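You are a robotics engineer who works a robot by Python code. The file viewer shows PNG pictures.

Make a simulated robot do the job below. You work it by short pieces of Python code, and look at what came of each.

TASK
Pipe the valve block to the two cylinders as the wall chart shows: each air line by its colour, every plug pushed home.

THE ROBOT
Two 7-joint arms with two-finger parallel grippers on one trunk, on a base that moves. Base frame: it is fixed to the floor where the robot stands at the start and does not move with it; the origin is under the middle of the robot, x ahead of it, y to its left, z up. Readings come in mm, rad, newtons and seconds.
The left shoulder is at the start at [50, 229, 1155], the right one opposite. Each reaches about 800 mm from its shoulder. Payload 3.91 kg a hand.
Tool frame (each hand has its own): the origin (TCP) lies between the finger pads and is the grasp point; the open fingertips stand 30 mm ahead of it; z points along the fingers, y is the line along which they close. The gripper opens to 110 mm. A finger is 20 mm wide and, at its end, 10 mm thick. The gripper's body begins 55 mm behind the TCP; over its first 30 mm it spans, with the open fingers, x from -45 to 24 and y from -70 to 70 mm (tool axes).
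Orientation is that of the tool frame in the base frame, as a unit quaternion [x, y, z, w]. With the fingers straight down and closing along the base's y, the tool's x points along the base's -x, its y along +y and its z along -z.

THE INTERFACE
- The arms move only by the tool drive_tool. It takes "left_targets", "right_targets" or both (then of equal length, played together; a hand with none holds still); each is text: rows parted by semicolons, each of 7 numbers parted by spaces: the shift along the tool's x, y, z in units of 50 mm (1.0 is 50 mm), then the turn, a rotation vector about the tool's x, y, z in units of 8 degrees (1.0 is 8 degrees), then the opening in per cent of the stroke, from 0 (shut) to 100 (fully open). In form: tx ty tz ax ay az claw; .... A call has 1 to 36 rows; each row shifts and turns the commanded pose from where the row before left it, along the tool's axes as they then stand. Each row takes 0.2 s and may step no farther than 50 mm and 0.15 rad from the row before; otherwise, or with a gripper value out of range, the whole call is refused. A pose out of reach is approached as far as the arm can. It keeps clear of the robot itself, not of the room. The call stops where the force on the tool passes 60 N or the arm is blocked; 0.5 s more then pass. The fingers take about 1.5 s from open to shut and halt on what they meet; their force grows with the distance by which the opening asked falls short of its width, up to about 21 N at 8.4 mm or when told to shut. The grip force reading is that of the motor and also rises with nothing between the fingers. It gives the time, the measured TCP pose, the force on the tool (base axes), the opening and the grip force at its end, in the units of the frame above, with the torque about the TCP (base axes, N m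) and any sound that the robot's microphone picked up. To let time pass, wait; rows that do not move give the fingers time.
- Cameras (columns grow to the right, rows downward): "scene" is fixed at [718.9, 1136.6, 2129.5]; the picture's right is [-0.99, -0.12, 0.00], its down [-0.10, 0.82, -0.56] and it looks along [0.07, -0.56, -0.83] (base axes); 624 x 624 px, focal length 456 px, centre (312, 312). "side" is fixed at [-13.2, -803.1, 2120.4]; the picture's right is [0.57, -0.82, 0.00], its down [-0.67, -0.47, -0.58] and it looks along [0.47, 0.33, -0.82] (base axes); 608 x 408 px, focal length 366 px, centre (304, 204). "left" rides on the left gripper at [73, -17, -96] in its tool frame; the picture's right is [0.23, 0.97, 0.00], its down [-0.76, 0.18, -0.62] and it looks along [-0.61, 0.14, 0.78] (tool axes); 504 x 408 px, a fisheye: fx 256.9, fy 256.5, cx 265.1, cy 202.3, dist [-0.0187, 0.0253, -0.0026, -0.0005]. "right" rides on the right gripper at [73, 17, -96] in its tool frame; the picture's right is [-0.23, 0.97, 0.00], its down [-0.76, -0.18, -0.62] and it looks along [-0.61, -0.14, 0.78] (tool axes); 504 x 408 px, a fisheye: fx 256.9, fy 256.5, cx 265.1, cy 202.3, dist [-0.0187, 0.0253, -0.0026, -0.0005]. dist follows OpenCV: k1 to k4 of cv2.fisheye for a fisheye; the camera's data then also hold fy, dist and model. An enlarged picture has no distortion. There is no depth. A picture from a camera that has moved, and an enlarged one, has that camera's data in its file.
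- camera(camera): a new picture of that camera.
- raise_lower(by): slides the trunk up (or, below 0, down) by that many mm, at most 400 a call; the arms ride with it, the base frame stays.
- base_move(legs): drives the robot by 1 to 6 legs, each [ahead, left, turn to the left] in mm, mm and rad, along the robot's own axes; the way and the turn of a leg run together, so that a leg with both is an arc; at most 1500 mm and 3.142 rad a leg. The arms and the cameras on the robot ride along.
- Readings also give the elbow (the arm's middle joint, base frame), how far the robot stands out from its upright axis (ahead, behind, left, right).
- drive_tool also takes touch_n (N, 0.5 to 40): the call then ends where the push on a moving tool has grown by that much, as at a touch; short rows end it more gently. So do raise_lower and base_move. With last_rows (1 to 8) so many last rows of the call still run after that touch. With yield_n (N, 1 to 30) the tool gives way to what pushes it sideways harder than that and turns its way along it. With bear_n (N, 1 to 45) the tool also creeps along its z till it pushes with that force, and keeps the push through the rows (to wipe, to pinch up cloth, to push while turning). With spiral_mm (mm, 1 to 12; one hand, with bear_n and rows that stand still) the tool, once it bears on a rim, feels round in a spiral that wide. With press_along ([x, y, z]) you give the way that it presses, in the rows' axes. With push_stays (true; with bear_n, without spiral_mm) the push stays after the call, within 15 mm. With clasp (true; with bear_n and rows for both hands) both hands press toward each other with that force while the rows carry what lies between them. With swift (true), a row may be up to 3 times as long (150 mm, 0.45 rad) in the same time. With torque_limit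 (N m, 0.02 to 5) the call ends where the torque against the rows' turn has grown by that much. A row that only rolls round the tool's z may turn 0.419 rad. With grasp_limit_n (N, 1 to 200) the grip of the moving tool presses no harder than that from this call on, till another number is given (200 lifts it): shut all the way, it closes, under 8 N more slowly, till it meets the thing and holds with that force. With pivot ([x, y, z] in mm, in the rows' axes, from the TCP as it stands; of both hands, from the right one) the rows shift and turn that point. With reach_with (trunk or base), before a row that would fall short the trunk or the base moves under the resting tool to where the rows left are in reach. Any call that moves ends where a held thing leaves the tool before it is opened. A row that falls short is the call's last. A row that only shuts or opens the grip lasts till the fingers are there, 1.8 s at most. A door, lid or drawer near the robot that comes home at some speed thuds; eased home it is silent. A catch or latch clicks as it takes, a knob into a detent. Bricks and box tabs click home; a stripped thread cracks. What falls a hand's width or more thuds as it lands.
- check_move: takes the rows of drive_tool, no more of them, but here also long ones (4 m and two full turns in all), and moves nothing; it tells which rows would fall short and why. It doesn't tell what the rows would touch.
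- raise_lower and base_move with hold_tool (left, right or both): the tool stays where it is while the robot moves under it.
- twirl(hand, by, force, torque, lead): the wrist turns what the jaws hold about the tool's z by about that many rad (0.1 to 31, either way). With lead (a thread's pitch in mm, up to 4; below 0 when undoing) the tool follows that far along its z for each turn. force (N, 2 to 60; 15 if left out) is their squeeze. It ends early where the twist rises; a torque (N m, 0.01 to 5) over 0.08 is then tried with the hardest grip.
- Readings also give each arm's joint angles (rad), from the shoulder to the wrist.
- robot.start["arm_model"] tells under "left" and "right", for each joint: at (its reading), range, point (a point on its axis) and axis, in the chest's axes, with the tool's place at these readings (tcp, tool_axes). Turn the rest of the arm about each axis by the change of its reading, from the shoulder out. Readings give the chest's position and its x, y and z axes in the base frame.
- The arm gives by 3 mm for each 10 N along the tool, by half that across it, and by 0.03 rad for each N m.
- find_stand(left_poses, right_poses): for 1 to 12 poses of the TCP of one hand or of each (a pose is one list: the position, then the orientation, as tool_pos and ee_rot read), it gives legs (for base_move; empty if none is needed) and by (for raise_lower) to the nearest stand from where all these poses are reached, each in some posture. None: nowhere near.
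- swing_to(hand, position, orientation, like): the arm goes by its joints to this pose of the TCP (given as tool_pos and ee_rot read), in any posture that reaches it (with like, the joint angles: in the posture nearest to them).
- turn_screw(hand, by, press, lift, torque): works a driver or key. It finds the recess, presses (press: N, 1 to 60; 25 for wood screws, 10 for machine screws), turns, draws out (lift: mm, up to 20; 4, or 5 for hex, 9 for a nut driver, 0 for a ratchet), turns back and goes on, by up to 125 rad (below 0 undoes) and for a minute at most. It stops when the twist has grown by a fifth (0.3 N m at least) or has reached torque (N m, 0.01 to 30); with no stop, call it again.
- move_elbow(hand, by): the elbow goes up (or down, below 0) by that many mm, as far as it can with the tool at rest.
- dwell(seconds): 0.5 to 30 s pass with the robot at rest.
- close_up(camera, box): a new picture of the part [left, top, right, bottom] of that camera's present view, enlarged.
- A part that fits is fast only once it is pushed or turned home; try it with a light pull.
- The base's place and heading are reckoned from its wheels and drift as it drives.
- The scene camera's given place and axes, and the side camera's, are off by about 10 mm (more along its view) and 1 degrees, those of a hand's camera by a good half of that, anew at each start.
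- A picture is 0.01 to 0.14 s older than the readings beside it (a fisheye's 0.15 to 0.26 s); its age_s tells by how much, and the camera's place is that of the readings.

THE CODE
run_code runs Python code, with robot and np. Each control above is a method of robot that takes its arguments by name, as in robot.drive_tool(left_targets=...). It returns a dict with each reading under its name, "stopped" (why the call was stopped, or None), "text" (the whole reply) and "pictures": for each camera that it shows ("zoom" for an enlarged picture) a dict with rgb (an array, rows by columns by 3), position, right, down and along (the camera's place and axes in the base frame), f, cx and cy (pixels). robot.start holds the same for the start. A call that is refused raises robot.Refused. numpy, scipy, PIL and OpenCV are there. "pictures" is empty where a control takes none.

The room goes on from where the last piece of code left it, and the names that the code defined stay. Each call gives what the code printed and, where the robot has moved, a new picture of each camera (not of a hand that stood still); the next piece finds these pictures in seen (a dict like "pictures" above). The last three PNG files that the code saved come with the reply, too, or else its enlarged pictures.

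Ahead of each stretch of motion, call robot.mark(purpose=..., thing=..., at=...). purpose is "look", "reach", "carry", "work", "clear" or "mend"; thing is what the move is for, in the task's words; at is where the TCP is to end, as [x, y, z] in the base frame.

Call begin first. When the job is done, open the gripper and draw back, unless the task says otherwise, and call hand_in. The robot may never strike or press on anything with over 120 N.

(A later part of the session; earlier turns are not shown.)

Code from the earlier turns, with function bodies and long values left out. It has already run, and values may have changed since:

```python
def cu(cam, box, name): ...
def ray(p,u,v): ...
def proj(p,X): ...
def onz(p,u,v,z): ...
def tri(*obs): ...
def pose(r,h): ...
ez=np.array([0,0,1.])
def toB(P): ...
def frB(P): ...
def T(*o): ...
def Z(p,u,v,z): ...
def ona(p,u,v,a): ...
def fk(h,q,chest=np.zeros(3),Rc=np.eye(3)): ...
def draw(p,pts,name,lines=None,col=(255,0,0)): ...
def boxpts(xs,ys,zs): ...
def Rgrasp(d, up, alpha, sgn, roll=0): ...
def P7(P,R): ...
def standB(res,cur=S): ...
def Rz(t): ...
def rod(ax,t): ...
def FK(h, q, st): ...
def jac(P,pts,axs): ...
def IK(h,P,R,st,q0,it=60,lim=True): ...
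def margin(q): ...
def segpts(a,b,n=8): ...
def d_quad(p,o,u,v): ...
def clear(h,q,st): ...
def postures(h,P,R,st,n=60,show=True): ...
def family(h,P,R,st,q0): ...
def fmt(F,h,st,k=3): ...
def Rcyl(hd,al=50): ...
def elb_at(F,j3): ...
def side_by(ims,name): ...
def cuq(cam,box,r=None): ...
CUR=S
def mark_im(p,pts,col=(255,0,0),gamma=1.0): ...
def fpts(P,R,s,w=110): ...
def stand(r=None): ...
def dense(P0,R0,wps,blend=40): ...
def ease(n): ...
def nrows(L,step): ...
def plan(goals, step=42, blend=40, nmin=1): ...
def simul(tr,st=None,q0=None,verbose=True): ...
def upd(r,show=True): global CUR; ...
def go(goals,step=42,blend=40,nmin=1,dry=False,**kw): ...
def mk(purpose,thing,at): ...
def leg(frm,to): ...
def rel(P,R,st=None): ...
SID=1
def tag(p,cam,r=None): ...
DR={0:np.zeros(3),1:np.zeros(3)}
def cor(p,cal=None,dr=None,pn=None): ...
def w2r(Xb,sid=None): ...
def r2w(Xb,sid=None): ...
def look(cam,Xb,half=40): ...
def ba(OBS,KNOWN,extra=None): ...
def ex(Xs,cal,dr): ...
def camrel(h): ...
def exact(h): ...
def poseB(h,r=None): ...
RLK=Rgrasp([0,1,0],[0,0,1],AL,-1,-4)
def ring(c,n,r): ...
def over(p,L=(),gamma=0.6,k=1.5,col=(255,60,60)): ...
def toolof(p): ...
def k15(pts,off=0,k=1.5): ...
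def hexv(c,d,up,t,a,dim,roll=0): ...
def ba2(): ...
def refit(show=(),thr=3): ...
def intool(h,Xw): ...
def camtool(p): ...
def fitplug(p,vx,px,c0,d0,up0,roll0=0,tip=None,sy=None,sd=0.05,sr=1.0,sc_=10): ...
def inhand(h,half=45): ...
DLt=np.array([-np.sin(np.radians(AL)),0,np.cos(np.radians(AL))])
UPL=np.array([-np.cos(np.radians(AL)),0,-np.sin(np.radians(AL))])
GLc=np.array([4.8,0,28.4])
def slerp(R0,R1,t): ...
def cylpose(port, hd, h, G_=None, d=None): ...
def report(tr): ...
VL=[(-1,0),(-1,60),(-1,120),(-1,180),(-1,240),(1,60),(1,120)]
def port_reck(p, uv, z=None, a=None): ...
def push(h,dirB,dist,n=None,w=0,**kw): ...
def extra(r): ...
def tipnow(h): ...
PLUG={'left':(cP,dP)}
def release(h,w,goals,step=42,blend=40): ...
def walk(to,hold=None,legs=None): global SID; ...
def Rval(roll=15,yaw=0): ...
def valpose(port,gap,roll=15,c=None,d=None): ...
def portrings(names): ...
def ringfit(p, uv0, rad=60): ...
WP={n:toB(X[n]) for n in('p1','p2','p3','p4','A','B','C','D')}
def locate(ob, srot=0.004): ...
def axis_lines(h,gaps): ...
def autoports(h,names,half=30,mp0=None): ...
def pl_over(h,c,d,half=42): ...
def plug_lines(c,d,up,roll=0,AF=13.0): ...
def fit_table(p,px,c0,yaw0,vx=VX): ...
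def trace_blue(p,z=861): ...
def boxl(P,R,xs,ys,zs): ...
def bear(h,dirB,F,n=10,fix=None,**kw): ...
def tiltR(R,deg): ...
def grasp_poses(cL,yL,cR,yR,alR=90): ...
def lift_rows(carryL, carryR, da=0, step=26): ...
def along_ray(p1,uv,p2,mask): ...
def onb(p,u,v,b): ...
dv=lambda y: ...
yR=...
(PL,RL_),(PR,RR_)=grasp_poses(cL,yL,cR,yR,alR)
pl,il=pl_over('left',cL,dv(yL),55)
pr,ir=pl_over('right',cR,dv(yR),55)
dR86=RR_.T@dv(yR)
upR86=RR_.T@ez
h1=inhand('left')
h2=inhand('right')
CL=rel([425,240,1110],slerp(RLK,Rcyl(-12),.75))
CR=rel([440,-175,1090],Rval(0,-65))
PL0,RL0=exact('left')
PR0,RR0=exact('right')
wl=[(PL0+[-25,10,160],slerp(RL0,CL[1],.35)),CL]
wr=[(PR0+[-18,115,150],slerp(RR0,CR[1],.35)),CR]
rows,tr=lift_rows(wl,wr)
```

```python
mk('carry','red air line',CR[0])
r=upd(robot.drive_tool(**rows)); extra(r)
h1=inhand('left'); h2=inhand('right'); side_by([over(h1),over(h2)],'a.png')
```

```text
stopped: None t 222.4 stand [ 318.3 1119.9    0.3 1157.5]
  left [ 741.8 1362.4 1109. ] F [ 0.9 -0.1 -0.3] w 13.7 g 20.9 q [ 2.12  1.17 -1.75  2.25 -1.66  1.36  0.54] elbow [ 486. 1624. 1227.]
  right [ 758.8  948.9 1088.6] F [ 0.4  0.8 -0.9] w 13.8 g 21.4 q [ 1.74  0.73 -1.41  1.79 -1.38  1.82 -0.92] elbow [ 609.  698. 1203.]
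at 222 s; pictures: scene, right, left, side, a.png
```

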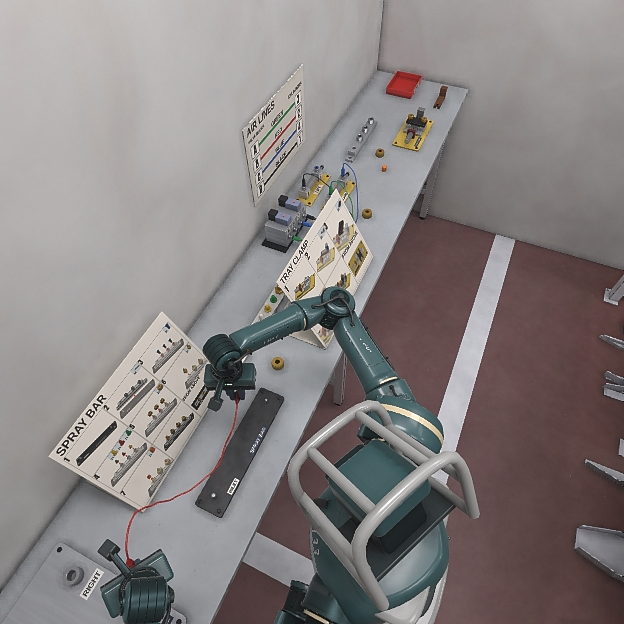

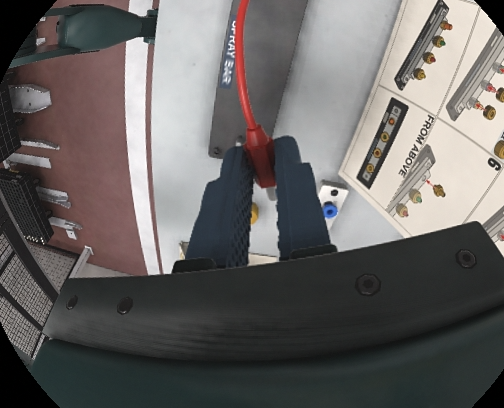

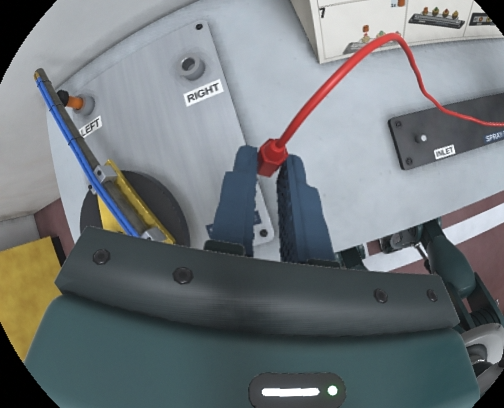

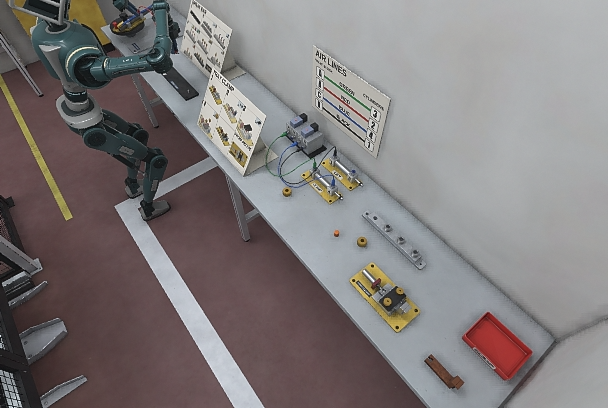

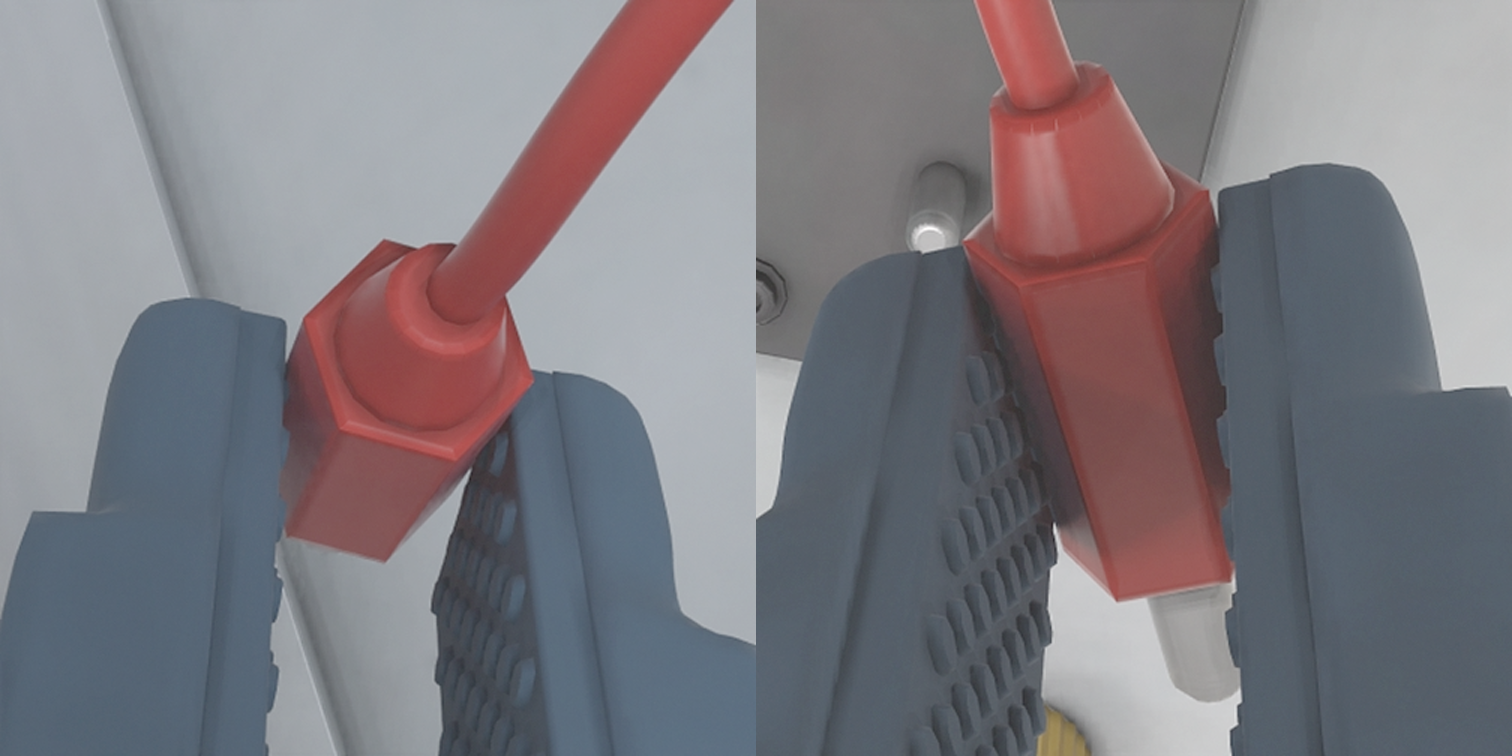

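```python
print(VL)
c,d,u=fitplug(h1,[(-1,0),(-1,60),(-1,120),(-1,180),(-1,240),(1,60),(1,120)],k15([(533,379),(458,461),(341,431),(304,321),(384,240),(386,561),(288,537)]),GLc,DLt,UPL,sy=.3,sc_=1.5)
PLUG['left']=(c,d); cP,dP=c,d
c,d,u=fitplug(h2,[(-1,0),(-1,60),(-1,120),(-1,180),(1,60),(1,120),(1,180)],k15([(1210,190),(1147,259),(1021,283),(965,243),(1231,582),(1116,601),(1061,549)],756),np.array([.6,0,26.]),dR86,upR86,sy=.3,sc_=1.5,sd=.01)
PLUG['right']=(c,d)
for hd in(-20,-28,-36,-44):
  Pc,Rc=cylpose('p2',hd,30,cP,dP); print('hd',hd,Pc.round(1))
  for st in[(380,-400,0,1156),(420,-400,0,1156),(440,-400,0,1156),(440,-340,0,1156),(440,-280,0,1156),(440,-460,0,1156)]:
    P0,R0=rel([425,240,1110],slerp(RLK,Rcyl(-12),.75),st); at,L=dense(P0,R0,[(Pc+[0,0,100],Rc),(Pc-[0,0,45],Rc)])
    print(st,end=' '); simul({'left':[at(t*L) for t in np.linspace(0,1,25)]},st)
```

```text
[(-1, 0), (-1, 60), (-1, 120), (-1, 180), (-1, 240), (1, 60), (1, 120)]
plug in tool [ 5.36  0.04 26.94] dir [-0.766 -0.003  0.643] alpha 50.0 roll 3.3 rms 0.36
plug in tool [ 0.33  0.16 25.26] dir [-0.998 -0.004  0.057] alpha 86.8 roll 0.4 rms 0.55
hd -20 [999.2 -89.1 990.2]
(380, -400, 0, 1156) left 25 rows ok True min clr(placard,wall,table) [157.  89.  95.] margin 0.64 q [ 1.59  1.04 -1.87  1.56 -1.87  0.43  0.4 ] elbow [ 603.   87. 1153.]
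(420, -400, 0, 1156) left 25 rows ok True min clr(placard,wall,table) [145.  89.  95.] margin 0.64 q [ 1.61  1.15 -1.9   1.74 -2.04  0.46  0.55] elbow [ 613.  105. 1155.]
(440, -400, 0, 1156) left 25 rows ok True min clr(placard,wall,table) [140.  89.  95.] margin 0.64 q [ 1.62  1.21 -1.91  1.82 -2.1   0.47  0.61] elbow [ 618.  112. 1155.]
(440, -340, 0, 1156) left 25 rows ok True min clr(placard,wall,table) [102.  89.  95.] margin 0.53 q [ 1.58  1.09 -1.87  1.89 -2.33  0.58  0.9 ] elbow [ 649.  156. 1152.]
(440, -280, 0, 1156) left 25 rows ok True min clr(placard,wall,table) [63. 89. 95.] margin 0.41 q [ 1.56  0.95 -1.85  1.92 -2.46  0.7   1.09] elbow [ 686.  190. 1149.]
(440, -460, 0, 1156) left 25 rows ok True min clr(placard,wall,table) [173.  89.  95.] margin 0.62 q [ 1.65  1.29 -1.95  1.72 -1.75  0.4   0.19] elbow [ 594.   62. 1157.]
hd -28 [1000.6  -86.1  990.2]
(380, -400, 0, 1156) left 25 rows ok True min clr(placard,wall,table) [147.  83.  95.] margin 0.64 q [ 1.55  1.05 -1.82  1.49 -1.47  0.43 -0.12] elbow [ 602.   88. 1147.]
(420, -400, 0, 1156) left 25 rows ok True min clr(placard,wall,table) [137.  83.  95.] margin 0.64 q [ 1.6   1.16 -1.89  1.67 -1.62  0.41  0.05] elbow [ 612.  105. 1154.]
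(440, -400, 0, 1156) left 25 rows ok True min clr(placard,wall,table) [131.  83.  95.] margin 0.64 q [ 1.62  1.21 -1.92  1.75 -1.7   0.4   0.12] elbow [ 616.  113. 1156.]
(440, -340, 0, 1156) left 25 rows ok True min clr(placard,wall,table) [97. 83. 95.] margin 0.64 q [ 1.59  1.11 -1.88  1.83 -2.05  0.46  0.53] elbow [ 644.  159. 1153.]
(440, -280, 0, 1156) left 25 rows ok True min clr(placard,wall,table) [61. 83. 95.] margin 0.59 q [ 1.56  0.99 -1.84  1.87 -2.28  0.56  0.81] elbow [ 677.  197. 1148.]
(440, -460, 0, 1156) left 25 rows ok True min clr(placard,wall,table) [163.  83.  95.] margin 0.64 q [ 1.61  1.29 -1.9   1.63 -1.31  0.43 -0.34] elbow [ 595.   61. 1153.]
hd -36 [1002.4  -83.2  990.2]
(380, -400, 0, 1156) left 25 rows ok True min clr(placard,wall,table) [137.  77.  95.] margin 0.64 q [ 1.47  1.04 -1.71  1.39 -1.15  0.53 -0.55] elbow [ 604.   85. 1136.]
(420, -400, 0, 1156) left 25 rows ok True min clr(placard,wall,table) [127.  77.  95.] margin 0.64 q [ 1.54  1.15 -1.8   1.58 -1.24  0.47 -0.44] elbow [ 613.  104. 1146.]
(440, -400, 0, 1156) left 25 rows ok True min clr(placard,wall,table) [122.  77.  95.] margin 0.64 q [ 1.57  1.21 -1.85  1.66 -1.29  0.45 -0.39] elbow [ 617.  112. 1150.]
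(440, -340, 0, 1156) left 25 rows ok True min clr(placard,wall,table) [90. 77. 95.] margin 0.64 q [ 1.59  1.12 -1.88  1.76 -1.64  0.41  0.04] elbow [ 643.  159. 1153.]
(440, -280, 0, 1156) left 25 rows ok True min clr(placard,wall,table) [55. 77. 95.] margin 0.64 q [ 1.57  1.   -1.86  1.81 -1.97  0.45  0.43] elbow [ 673.  200. 1150.]
(440, -460, 0, 1156) left 25 rows ok True min clr(placard,wall,table) [151.  77.  95.] margin 0.64 q [ 1.55  1.27 -1.82  1.53 -1.    0.53 -0.74] elbow [ 601.   59. 1148.]
hd -44 [1004.6  -80.7  990.2]
(380, -400, 0, 1156) left 25 rows ok True min clr(placard,wall,table) [129.  70.  95.] margin 0.64 q [ 1.43  1.   -1.64  1.27 -0.95  0.66 -0.87] elbow [ 612.   80. 1128.]
(420, -400, 0, 1156) left 25 rows ok True min clr(placard,wall,table) [117.  70.  95.] margin 0.64 q [ 1.48  1.13 -1.72  1.47 -0.99  0.59 -0.8 ] elbow [ 619.  101. 1139.]
(440, -400, 0, 1156) left 25 rows ok True min clr(placard,wall,table) [113.  70.  95.] margin 0.64 q [ 1.51  1.19 -1.77  1.56 -1.01  0.56 -0.77] elbow [ 623.  109. 1144.]
(440, -340, 0, 1156) left 25 rows ok True min clr(placard,wall,table) [81. 70. 95.] margin 0.64 q [ 1.53  1.11 -1.79  1.67 -1.26  0.48 -0.45] elbow [ 644.  158. 1145.]
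(440, -280, 0, 1156) left 25 rows ok True min clr(placard,wall,table) [49. 70. 95.] margin 0.64 q [ 1.55  1.   -1.83  1.73 -1.56  0.43 -0.07] elbow [ 673.  200. 1148.]
(440, -460, 0, 1156) left 25 rows ok True min clr(placard,wall,table) [141.  70.  95.] margin 0.64 q [ 1.5   1.23 -1.76  1.42 -0.81  0.67 -1.02] elbow [ 611.   55. 1144.]
at 222 s; pictures: none, as the robot has not moved
```

```python
s0=stand(); w1=(205,925,0,s0[3]); w2=(205,-70,0,s0[3]); w3=(440,-370,0,s0[3])
for a_,b_ in((s0,w1),(w1,w2),(w2,w3)):
    for h in('left','right'):
        q=np.array(CUR[h+'_joint angles'])
        print(h,np.min([clear(h,q,tuple(np.array(a_)*(1-t)+np.array(b_)*t)) for t in np.linspace(0,1,25)],0),end=' ')
    print()
p=cuq('scene',[90,370,290,570]); q_=cuq('side',[110,10,210,110]); side_by([over(p,k=1.2),over(q_,k=1.2)],'a.png')
```

```text
left [291. 314. 244.] right [148. 276. 244.] 
left [178. 426. 244.] right [110. 390. 244.] 
left [156. 191. 244.] right [407. 155. 244.]
at 222 s; pictures: a.png
```

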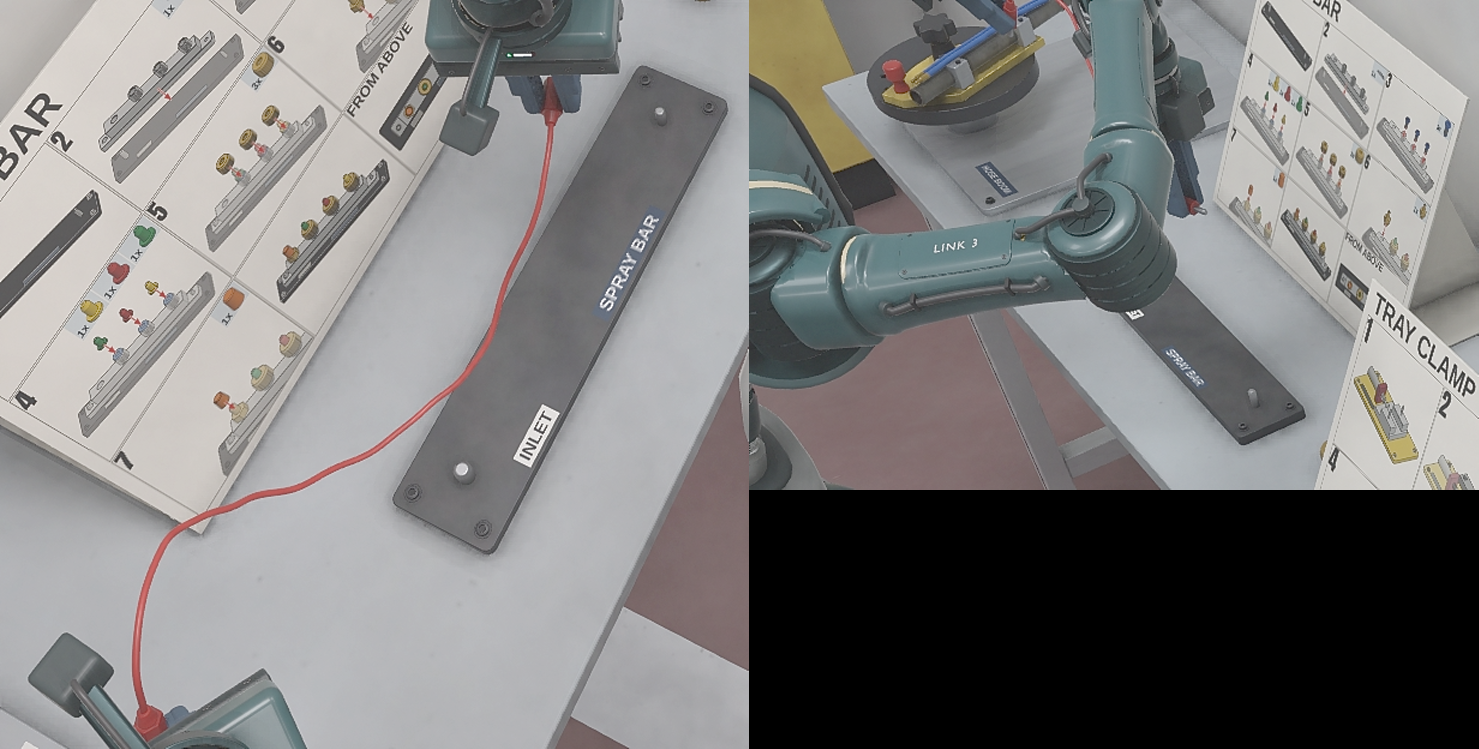

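```python
w1=(215,925,0,s0[3]); w2=(215,-60,0,s0[3]); w3=(435,-370,0,s0[3])
mk('carry','red air line',rel([425,240,1110],RLK,w3)[0])
r=walk(w3,legs=[leg(stand(),w1),leg(w1,w2),leg(w2,w3)])
```

```text
stopped: None t 236.0 stand [ 446.8 -343.3    0.8 1156.9]
  left [ 869.   -96.  1109.2] F [0.1 0.7 0.2] w 13.7 g 20.8 q [ 2.12  1.17 -1.75  2.25 -1.66  1.36  0.53] elbow [ 611.  166. 1226.]
  right [ 889.7 -509.6 1087. ] F [ 0.1  0.3 -0.2] w 13.8 g 20.9 q [ 1.74  0.73 -1.41  1.79 -1.38  1.82 -0.92] elbow [ 742. -761. 1203.]
[502.0, 295.0, 570.0, 486.0]
at 236 s; pictures: scene, right, left, side
```

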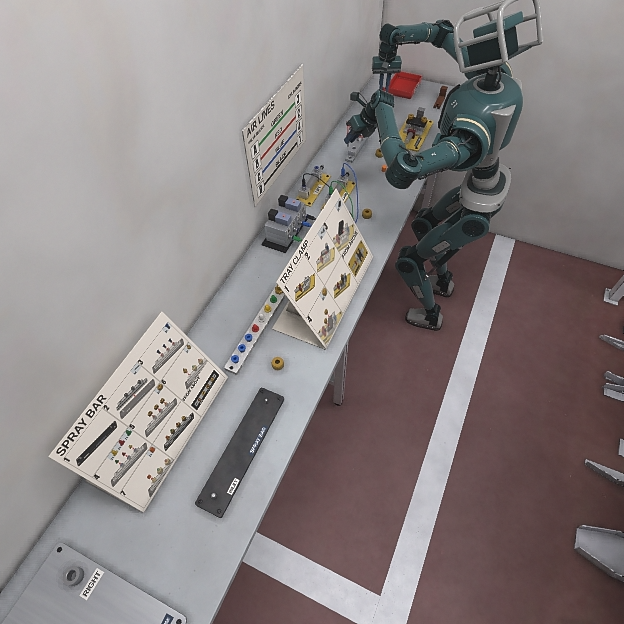

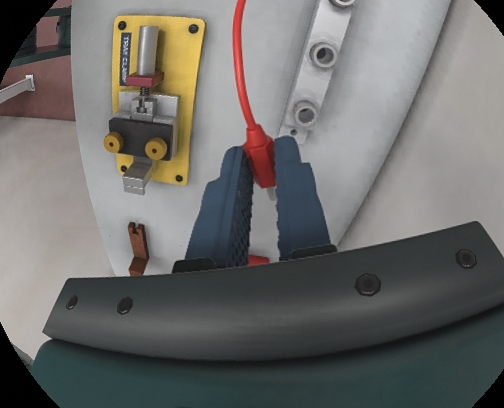

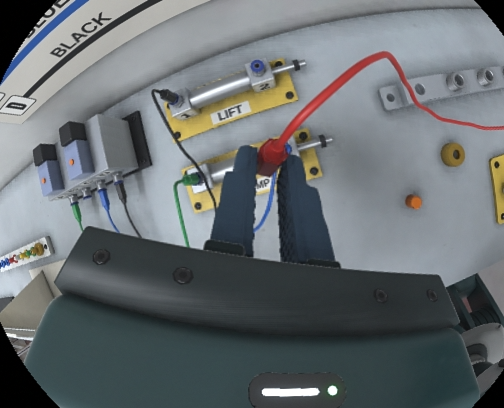

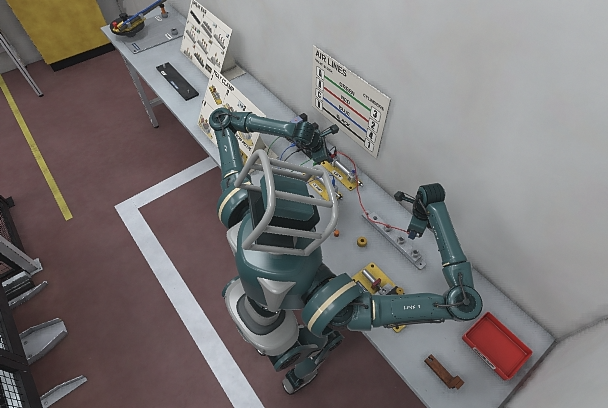

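```python
pa=look('left',WP['p2'],26); pb=look('left',WP['B'],26)
side_by([over(pa,portrings(['p2'])),over(pb,portrings(['B']))],'a.png')
ob=autoports('left',['p2'],26)
for p,n,uv in ob: print(n,uv,port_reck(p,uv,z=921.2),w2r(WP[n]))
h1=inhand('left'); h2=inhand('right'); side_by([over(h1),over(h2)],'b.png')
```

```text
p2 [329.804 270.16 ] [1019.169 -107.82   921.2  ] [1021.827  -97.44   921.146]
at 236 s; pictures: a.png, c.png, b.png
```

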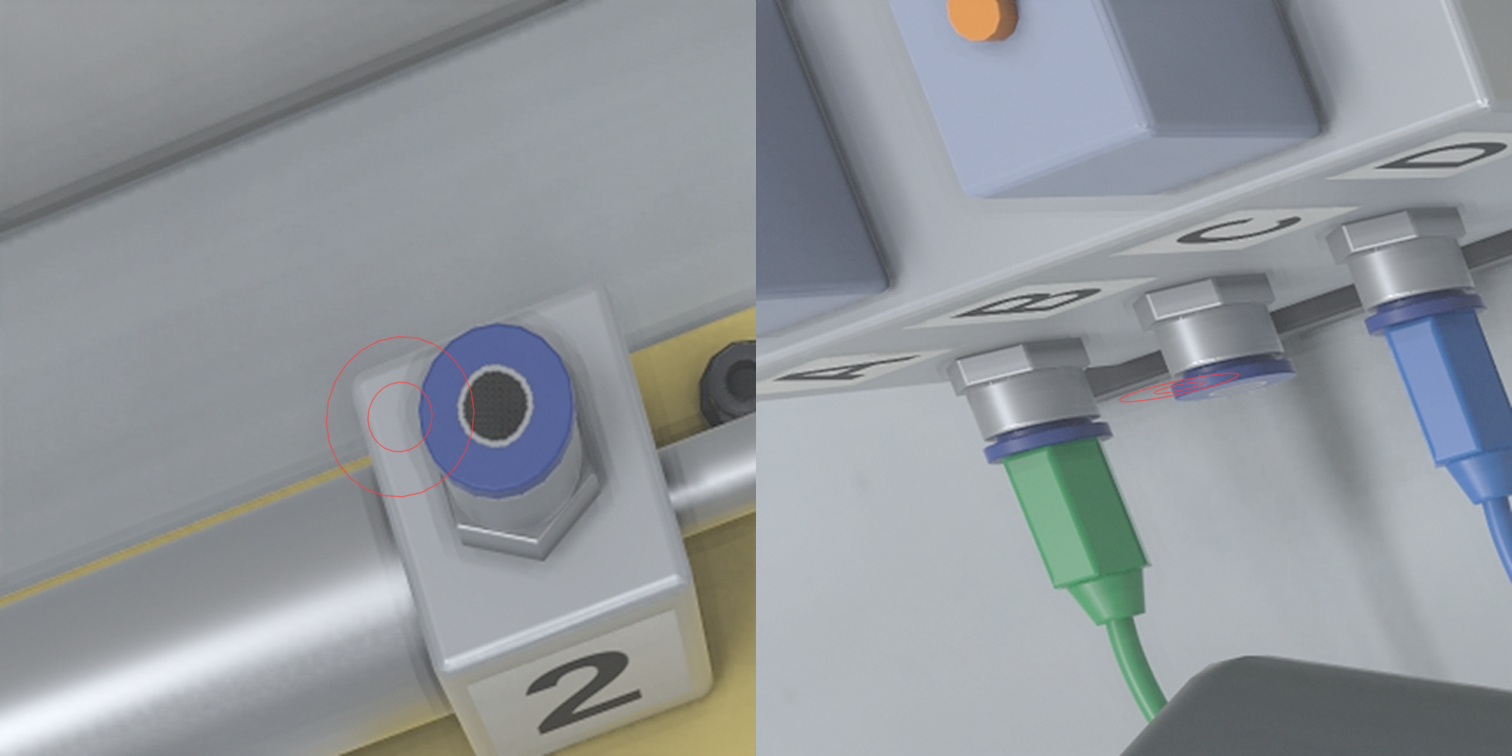

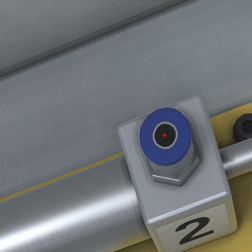

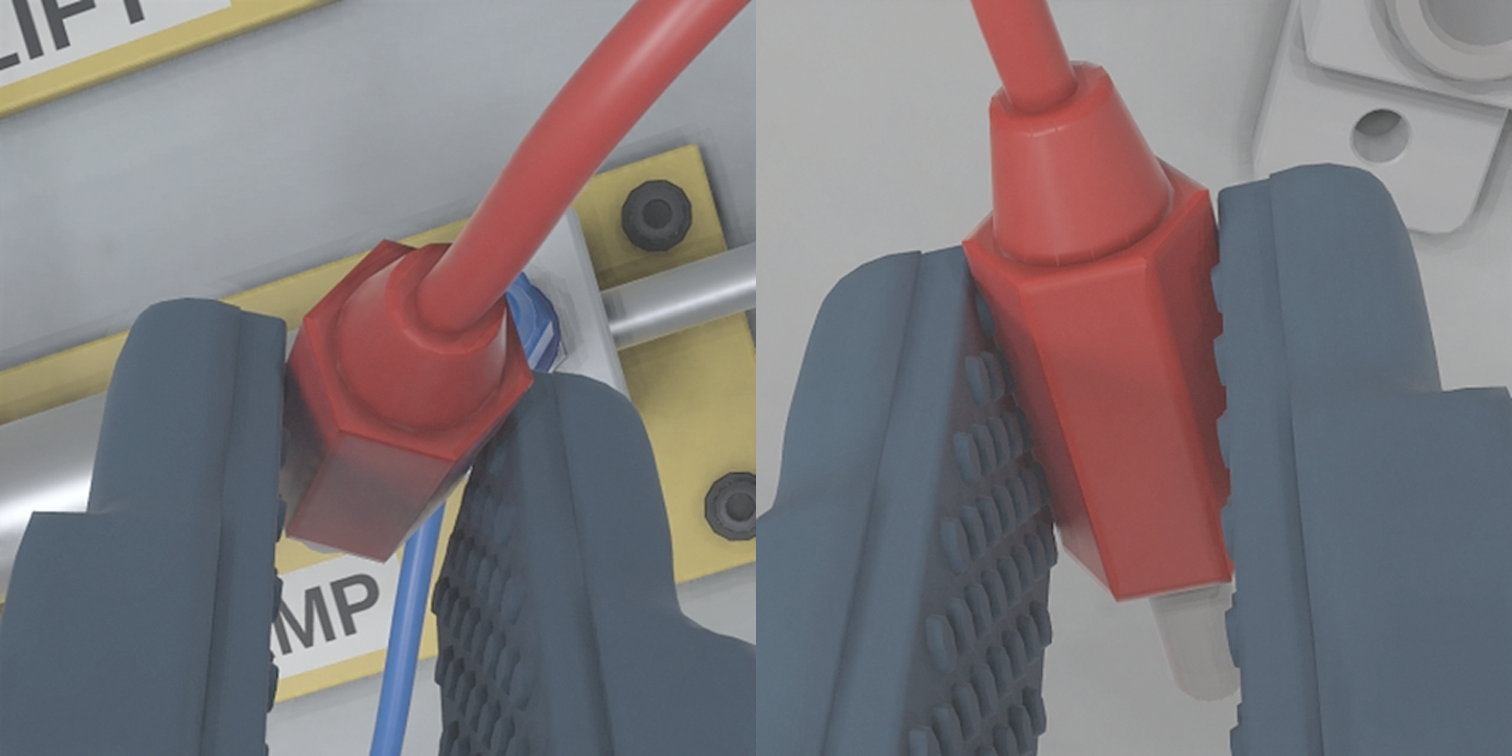

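```python
p2r=port_reck(ob[0][0],ob[0][2],z=921.2); Br=port_reck(pb,k15([(1233,385)],756)[0],z=904.2); print(p2r,Br,Br-p2r,WP['B']-WP['p2'],DR[SID])
e=frB(WP['p2'])-frB(r2w(p2r)); DR[SID]=DR[SID]+np.r_[e[:2],0]; print(DR[SID],w2r(WP['p2']),w2r(WP['B']))
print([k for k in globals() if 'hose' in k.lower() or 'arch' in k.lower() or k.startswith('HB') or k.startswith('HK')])
Pc,Rc=cylpose('p2',-36,30,cP,dP)
PL0,RL0=exact('left'); PR0,RR0=exact('right')
PRh=np.array([805,-400,1070.]); RRh=Rval(0,-55)
G={'left':([(Pc+[-45,0,85],slerp(RL0,Rc,.8)),(Pc+[-3,0,40],Rc),(Pc,Rc)],0),'right':([(PRh,RRh)],0)}
tr=go(G,step=24,blend=25,dry=True); report(tr)
# clearance of fingers/body to the laid hoses at the seated pose
HK=np.array([(1019,25,955),(1010,20,975),(989,22,982),(969,19,976),(949,16,965),(930,14,950),(910,11,929)],float)
HBl=np.array([(904,-95,955),(895,-91,978),(866,-76,989),(842,-65,984),(824,-45,961)],float)
def hand_clear(P,R,H):
    H=np.concatenate([np.linspace(H[i],H[i+1],8) for i in range(len(H)-1)]); L=(H-P)@R
    def box(lo,hi): return np.linalg.norm(np.maximum(0,np.maximum(lo-L,L-hi)),axis=1).min()
    return round(box(np.array([-10,-22,-55]),np.array([10,22,30]))-2,1),round(box(np.array([-45,-70,-110]),np.array([24,70,-55]))-2,1)
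for hd in(-28,-36,-44):
    P_,R_=cylpose('p2',hd,-14,cP,dP); print(hd,[hand_clear(r2w(P_),R_,H) for H in(HK,HBl)])
```

```text
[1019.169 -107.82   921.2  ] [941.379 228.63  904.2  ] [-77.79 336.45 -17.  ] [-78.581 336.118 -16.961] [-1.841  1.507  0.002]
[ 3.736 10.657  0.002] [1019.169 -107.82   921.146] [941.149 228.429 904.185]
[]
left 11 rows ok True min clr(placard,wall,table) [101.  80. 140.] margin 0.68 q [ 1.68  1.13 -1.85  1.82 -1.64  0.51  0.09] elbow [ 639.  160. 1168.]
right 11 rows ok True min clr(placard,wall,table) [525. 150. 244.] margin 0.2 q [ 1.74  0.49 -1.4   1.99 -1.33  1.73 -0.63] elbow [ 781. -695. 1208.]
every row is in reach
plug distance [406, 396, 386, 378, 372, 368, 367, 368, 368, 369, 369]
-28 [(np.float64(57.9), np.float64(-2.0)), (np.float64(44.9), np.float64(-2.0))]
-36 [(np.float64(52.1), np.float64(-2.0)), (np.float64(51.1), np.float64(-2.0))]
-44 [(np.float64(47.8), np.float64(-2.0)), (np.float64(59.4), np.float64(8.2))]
at 236 s; pictures: scene, side
```

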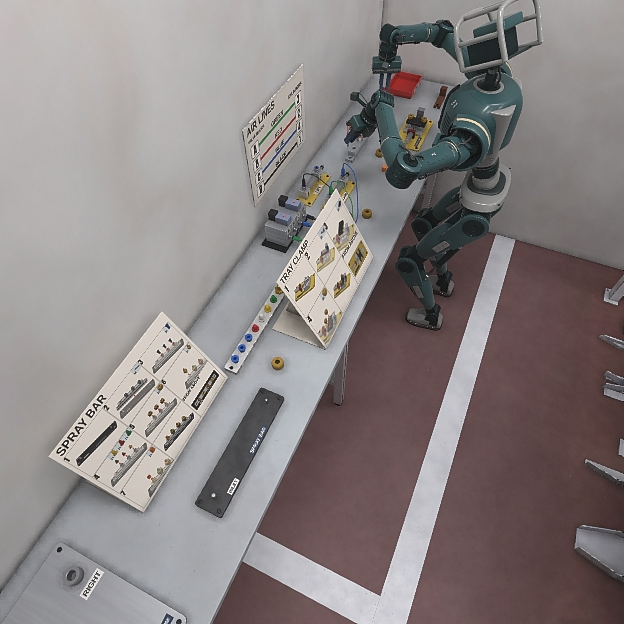

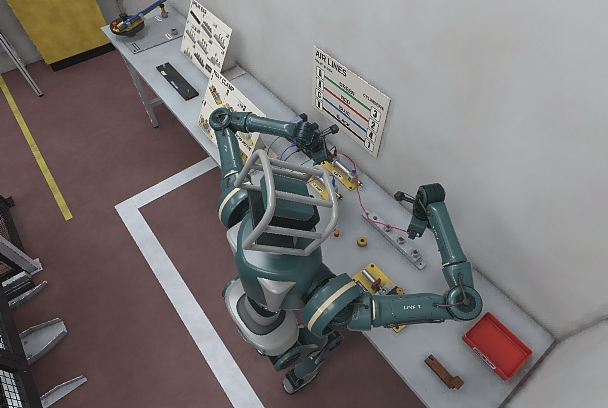

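```python
def hand_clear(P,R,H):
    H=np.concatenate([np.linspace(H[i],H[i+1],8) for i in range(len(H)-1)]); L=(H-P)@R
    def box(lo,hi): return np.linalg.norm(np.maximum(0,np.maximum(np.array(lo)-L,L-np.array(hi))),axis=1).min()
    cyl=np.hypot(np.maximum(0,np.hypot(L[:,0],L[:,1])-40),np.maximum(0,L[:,2]+106)).min()
    return [round(float(v)-2,1) for v in(box([-10,-22,-55],[10,22,30]),box([-25,-54,-106],[25,54,-55]),box([-46,-33,-108],[-25,33,-62]),cyl)]
for hd in(-28,-32,-36,-40,-44):
    P_,R_=cylpose('p2',hd,-14,cP,dP); print(hd,[hand_clear(r2w(P_),R_,H) for H in(HK,HBl)])
p=cuq('scene',[285,140,375,230]); q_=cuq('side',[275,115,375,215]); side_by([over(p,[HK,HBl],k=1.2),over(q_,[HK,HBl],k=1.2)],'a.png')
```

```text
-28 [[57.9, 17.6, 26.0, 43.8], [44.9, 5.1, 18.6, 24.6]]
-32 [[54.8, 13.1, 19.4, 37.8], [47.7, 7.2, 25.6, 31.1]]
-36 [[52.1, 8.8, 13.0, 32.4], [51.1, 13.5, 32.5, 38.0]]
-40 [[49.7, 5.5, 6.6, 27.4], [55.1, 19.4, 39.2, 45.1]]
-44 [[47.8, 2.6, 1.4, 22.6], [59.4, 24.6, 45.8, 52.4]]
at 236 s; pictures: a.png
```

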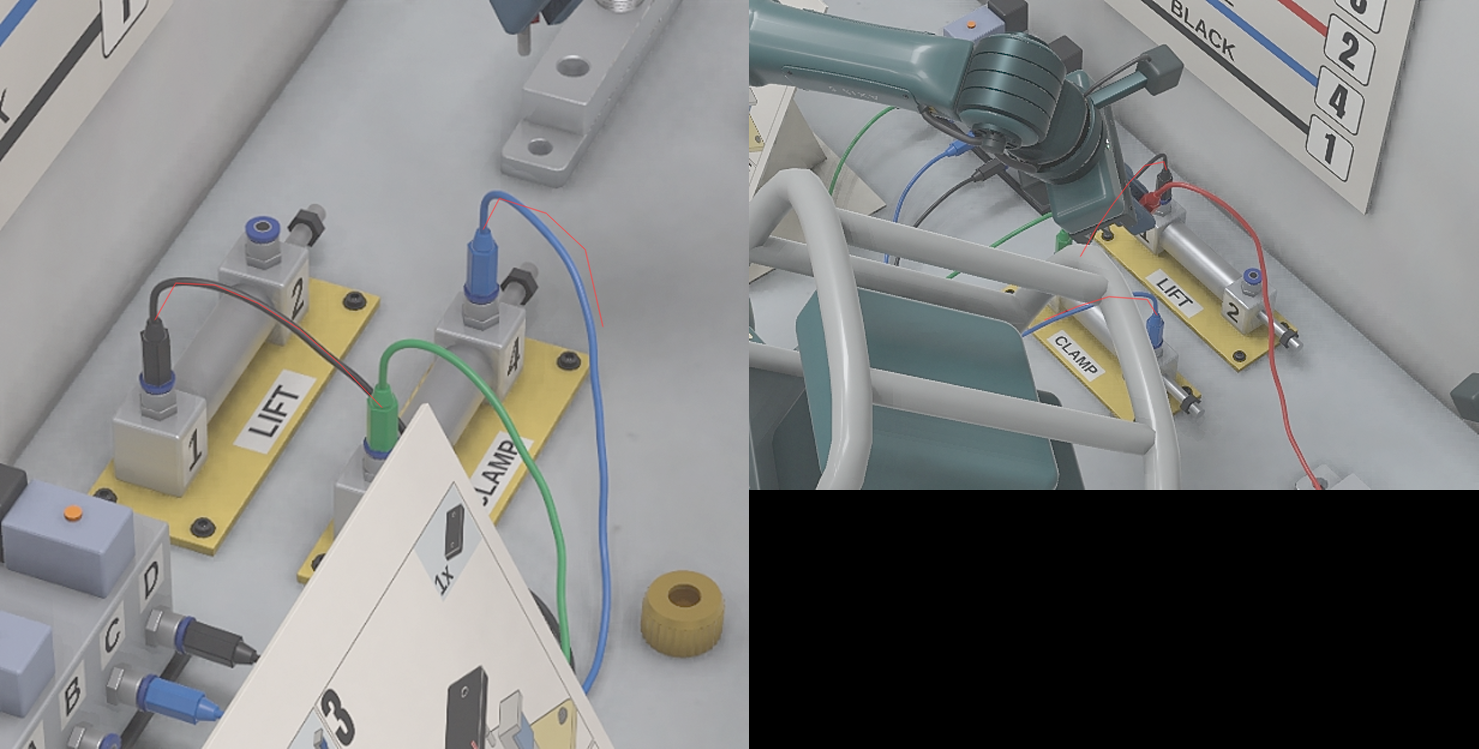

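```python
Pc,Rc=cylpose('p2',-34,30,cP,dP)
G={'left':([(Pc+[-45,0,85],slerp(RL0,Rc,.8)),(Pc+[-3,0,40],Rc),(Pc,Rc)],0),'right':([(PRh,RRh)],0)}
mk('carry','red air line',Pc)
r=go(G,step=24,blend=25)
print(tipnow('left'),w2r(WP['p2']))
h1=inhand('left',50); side_by([over(h1,axis_lines('left',[(30,3.6),(30,8.3)])),over(h1)],'a.png')
```

```text
left 11 rows ok True min clr(placard,wall,table) [103.  81. 140.] margin 0.68 q [ 1.69  1.13 -1.86  1.84 -1.72  0.51  0.2 ] elbow [ 639.  160. 1169.]
right 11 rows ok True min clr(placard,wall,table) [525. 150. 244.] margin 0.2 q [ 1.74  0.49 -1.4   1.99 -1.33  1.73 -0.63] elbow [ 781. -695. 1208.]
stopped: None t 238.9 stand [ 447.9 -343.2    0.8 1159.2]
  left [1000.3  -95.1  992.3] F [-1.   0.4 -0.2] w 13.7 g 21.4 q [ 1.67  1.12 -1.84  1.84 -1.74  0.53  0.22] elbow [ 642.  158. 1169.]
  right [ 805.2 -402.3 1071. ] F [0.  0.2 0.3] w 13.8 g 20.9 q [ 1.78  0.5  -1.45  2.   -1.31  1.69 -0.64] elbow [ 777. -698. 1223.]
  err left [ 1.  -0.8  2. ] [0.2  0.32 0.28]
  err right [ 0.2 -2.3  1. ] [ 0.01 -0.07 -0.1 ]
[1020.061 -108.403  952.96 ] [1019.169 -107.82   921.146]
at 239 s; pictures: scene, right, left, side, a.png
```

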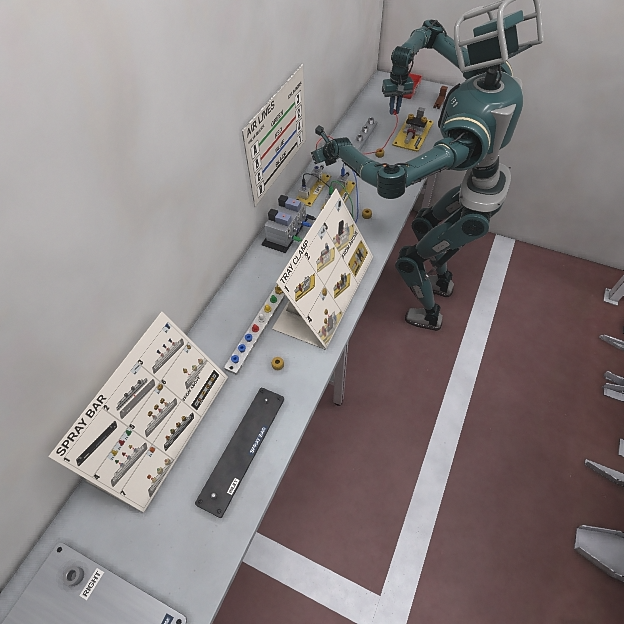

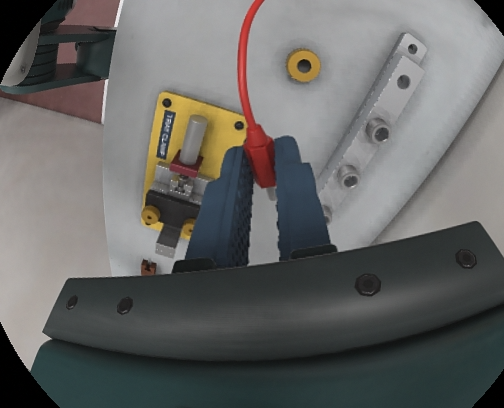

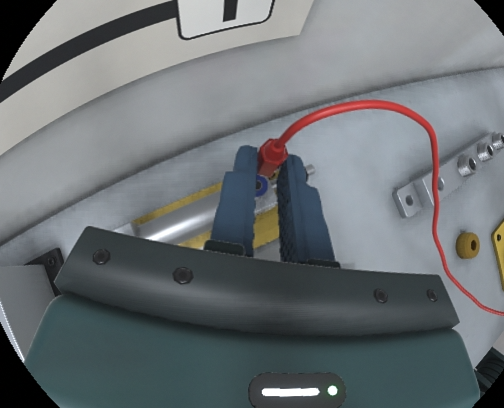

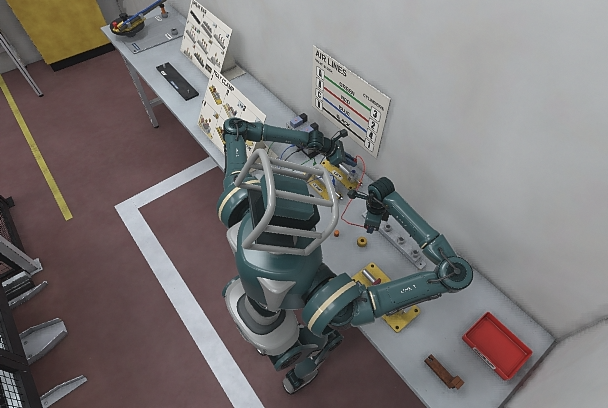

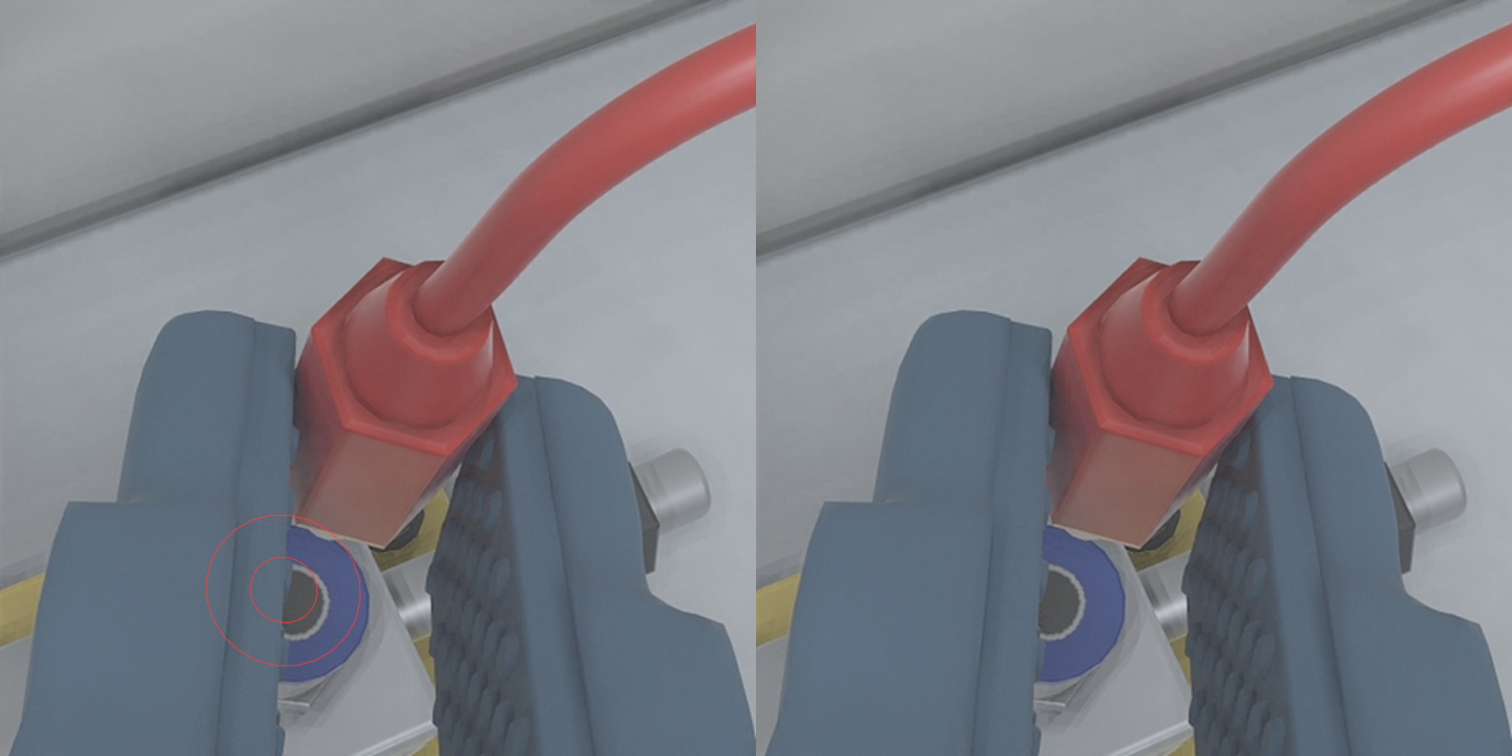

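```python
u=k15([(291.5,602.5)])[0]; pt=port_reck(h1,u,z=921.3); tip=tipnow('left'); P,R=exact('left')
print(pt,tip,pt-tip,R@PLUG['left'][1])
c,d,u_=fitplug(h1,VL,k15([(518,381),(449,455),(346,428),(311,329),(384,257),(385,547),(296,525)]),cP,dP,UPL,sy=.3,sc_=1.5)
s1=cuq('scene',[305,148,335,178]); s2=cuq('side',[340,152,370,182])
L=[[r2w(tip),r2w(tip)+[0,0,-31]],ring(WP['p2'],ez,8.3)]
side_by([over(s1,L,k=1.2),over(s2,L,k=1.2)],'a.png')
```

```text
[1018.498 -108.866  921.3  ] [1020.061 -108.403  952.96 ] [ -1.563  -0.462 -31.66 ] [-0.006  0.003 -1.   ]
plug in tool [ 5.91  0.11 26.17] dir [-0.769 -0.004  0.639] alpha 50.3 roll 3.5 rms 0.33
at 239 s; pictures: a.png
```

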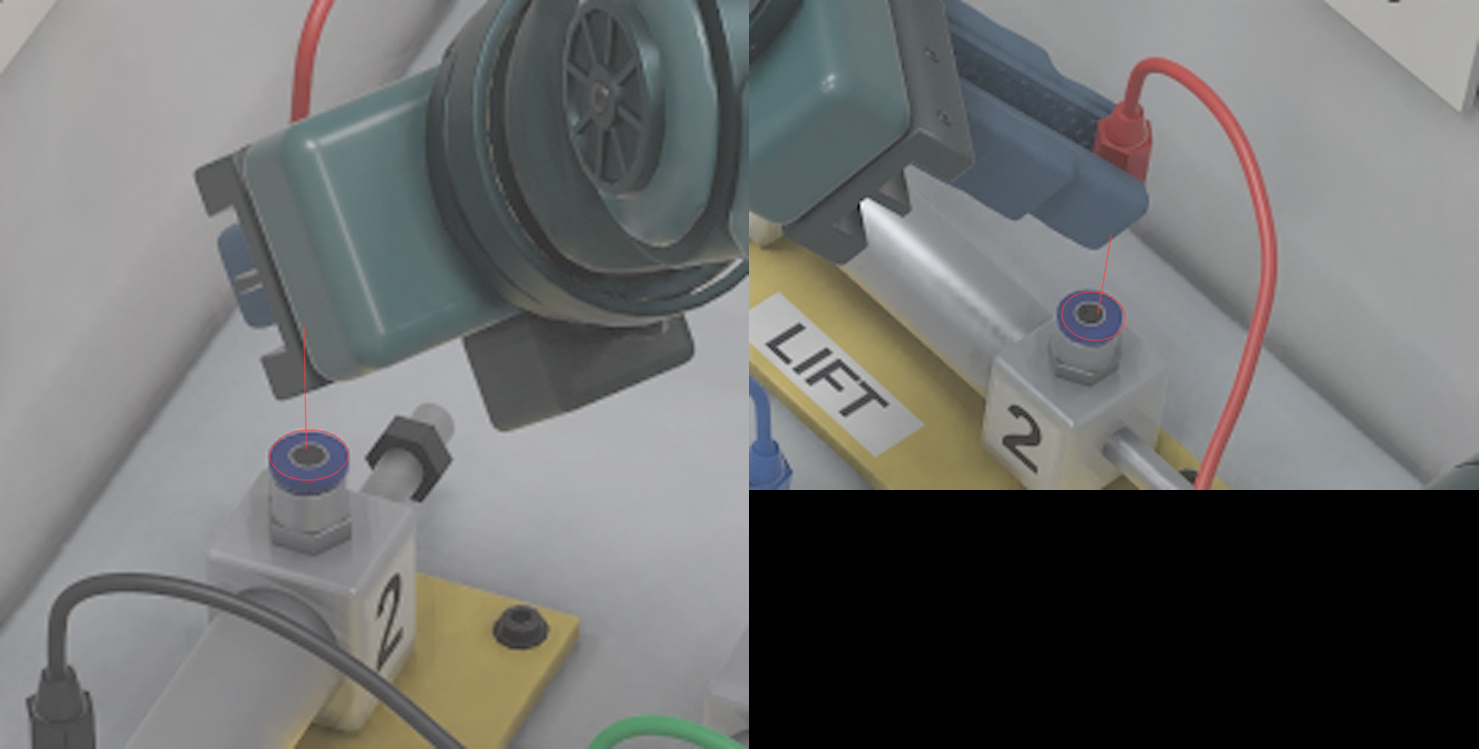

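```python
tgt=np.array([1018.5,-108.6,921.3])
P,R=exact('left'); Pn=P+(tgt+[0,0,4.5]-tipnow('left'))
mk('carry','red air line',Pn)
r=go({'left':([(Pn,R)],0)},step=9,touch_n=5)
upd(robot.dwell(seconds=0.5),False)
print(tipnow('left')-tgt)
h1=inhand('left',50); s2=cuq('side',[340,152,370,182]); s1=cuq('scene',[305,148,335,178]); tip=tipnow('left')
L=[[r2w(tip)+[0,0,45],r2w(tip)+[0,0,-4]]]
side_by([over(h1,axis_lines('left',[(4.5,8.3)])),over(s2,L,k=1.8)],'a.png')
```

```text
left 5 rows ok True min clr(placard,wall,table) [ 99.  80. 115.] margin 0.7 q [ 1.62  1.12 -1.87  1.83 -1.81  0.47  0.25] elbow [ 644.  159. 1162.]
stopped: None t 240.7 stand [ 447.8 -343.3    0.8 1159.1]
  left [998.7 -94.3 964.5] F [-0.5 -0.8  0.6] w 13.7 g 20.9 q [ 1.61  1.12 -1.86  1.83 -1.79  0.47  0.23] elbow [ 647.  158. 1160.]
  right [ 805.3 -402.4 1071.1] F [0.2 0.7 0.1] w 13.8 g 21.5 q [ 1.78  0.5  -1.45  2.   -1.31  1.69 -0.64] elbow [ 779. -699. 1222.]
  err left [-0.   1.  -0.5] [-0.09 -0.11 -0.48]
[-0.118  0.786  3.975]
at 241 s; pictures: scene, left, side, a.png
```

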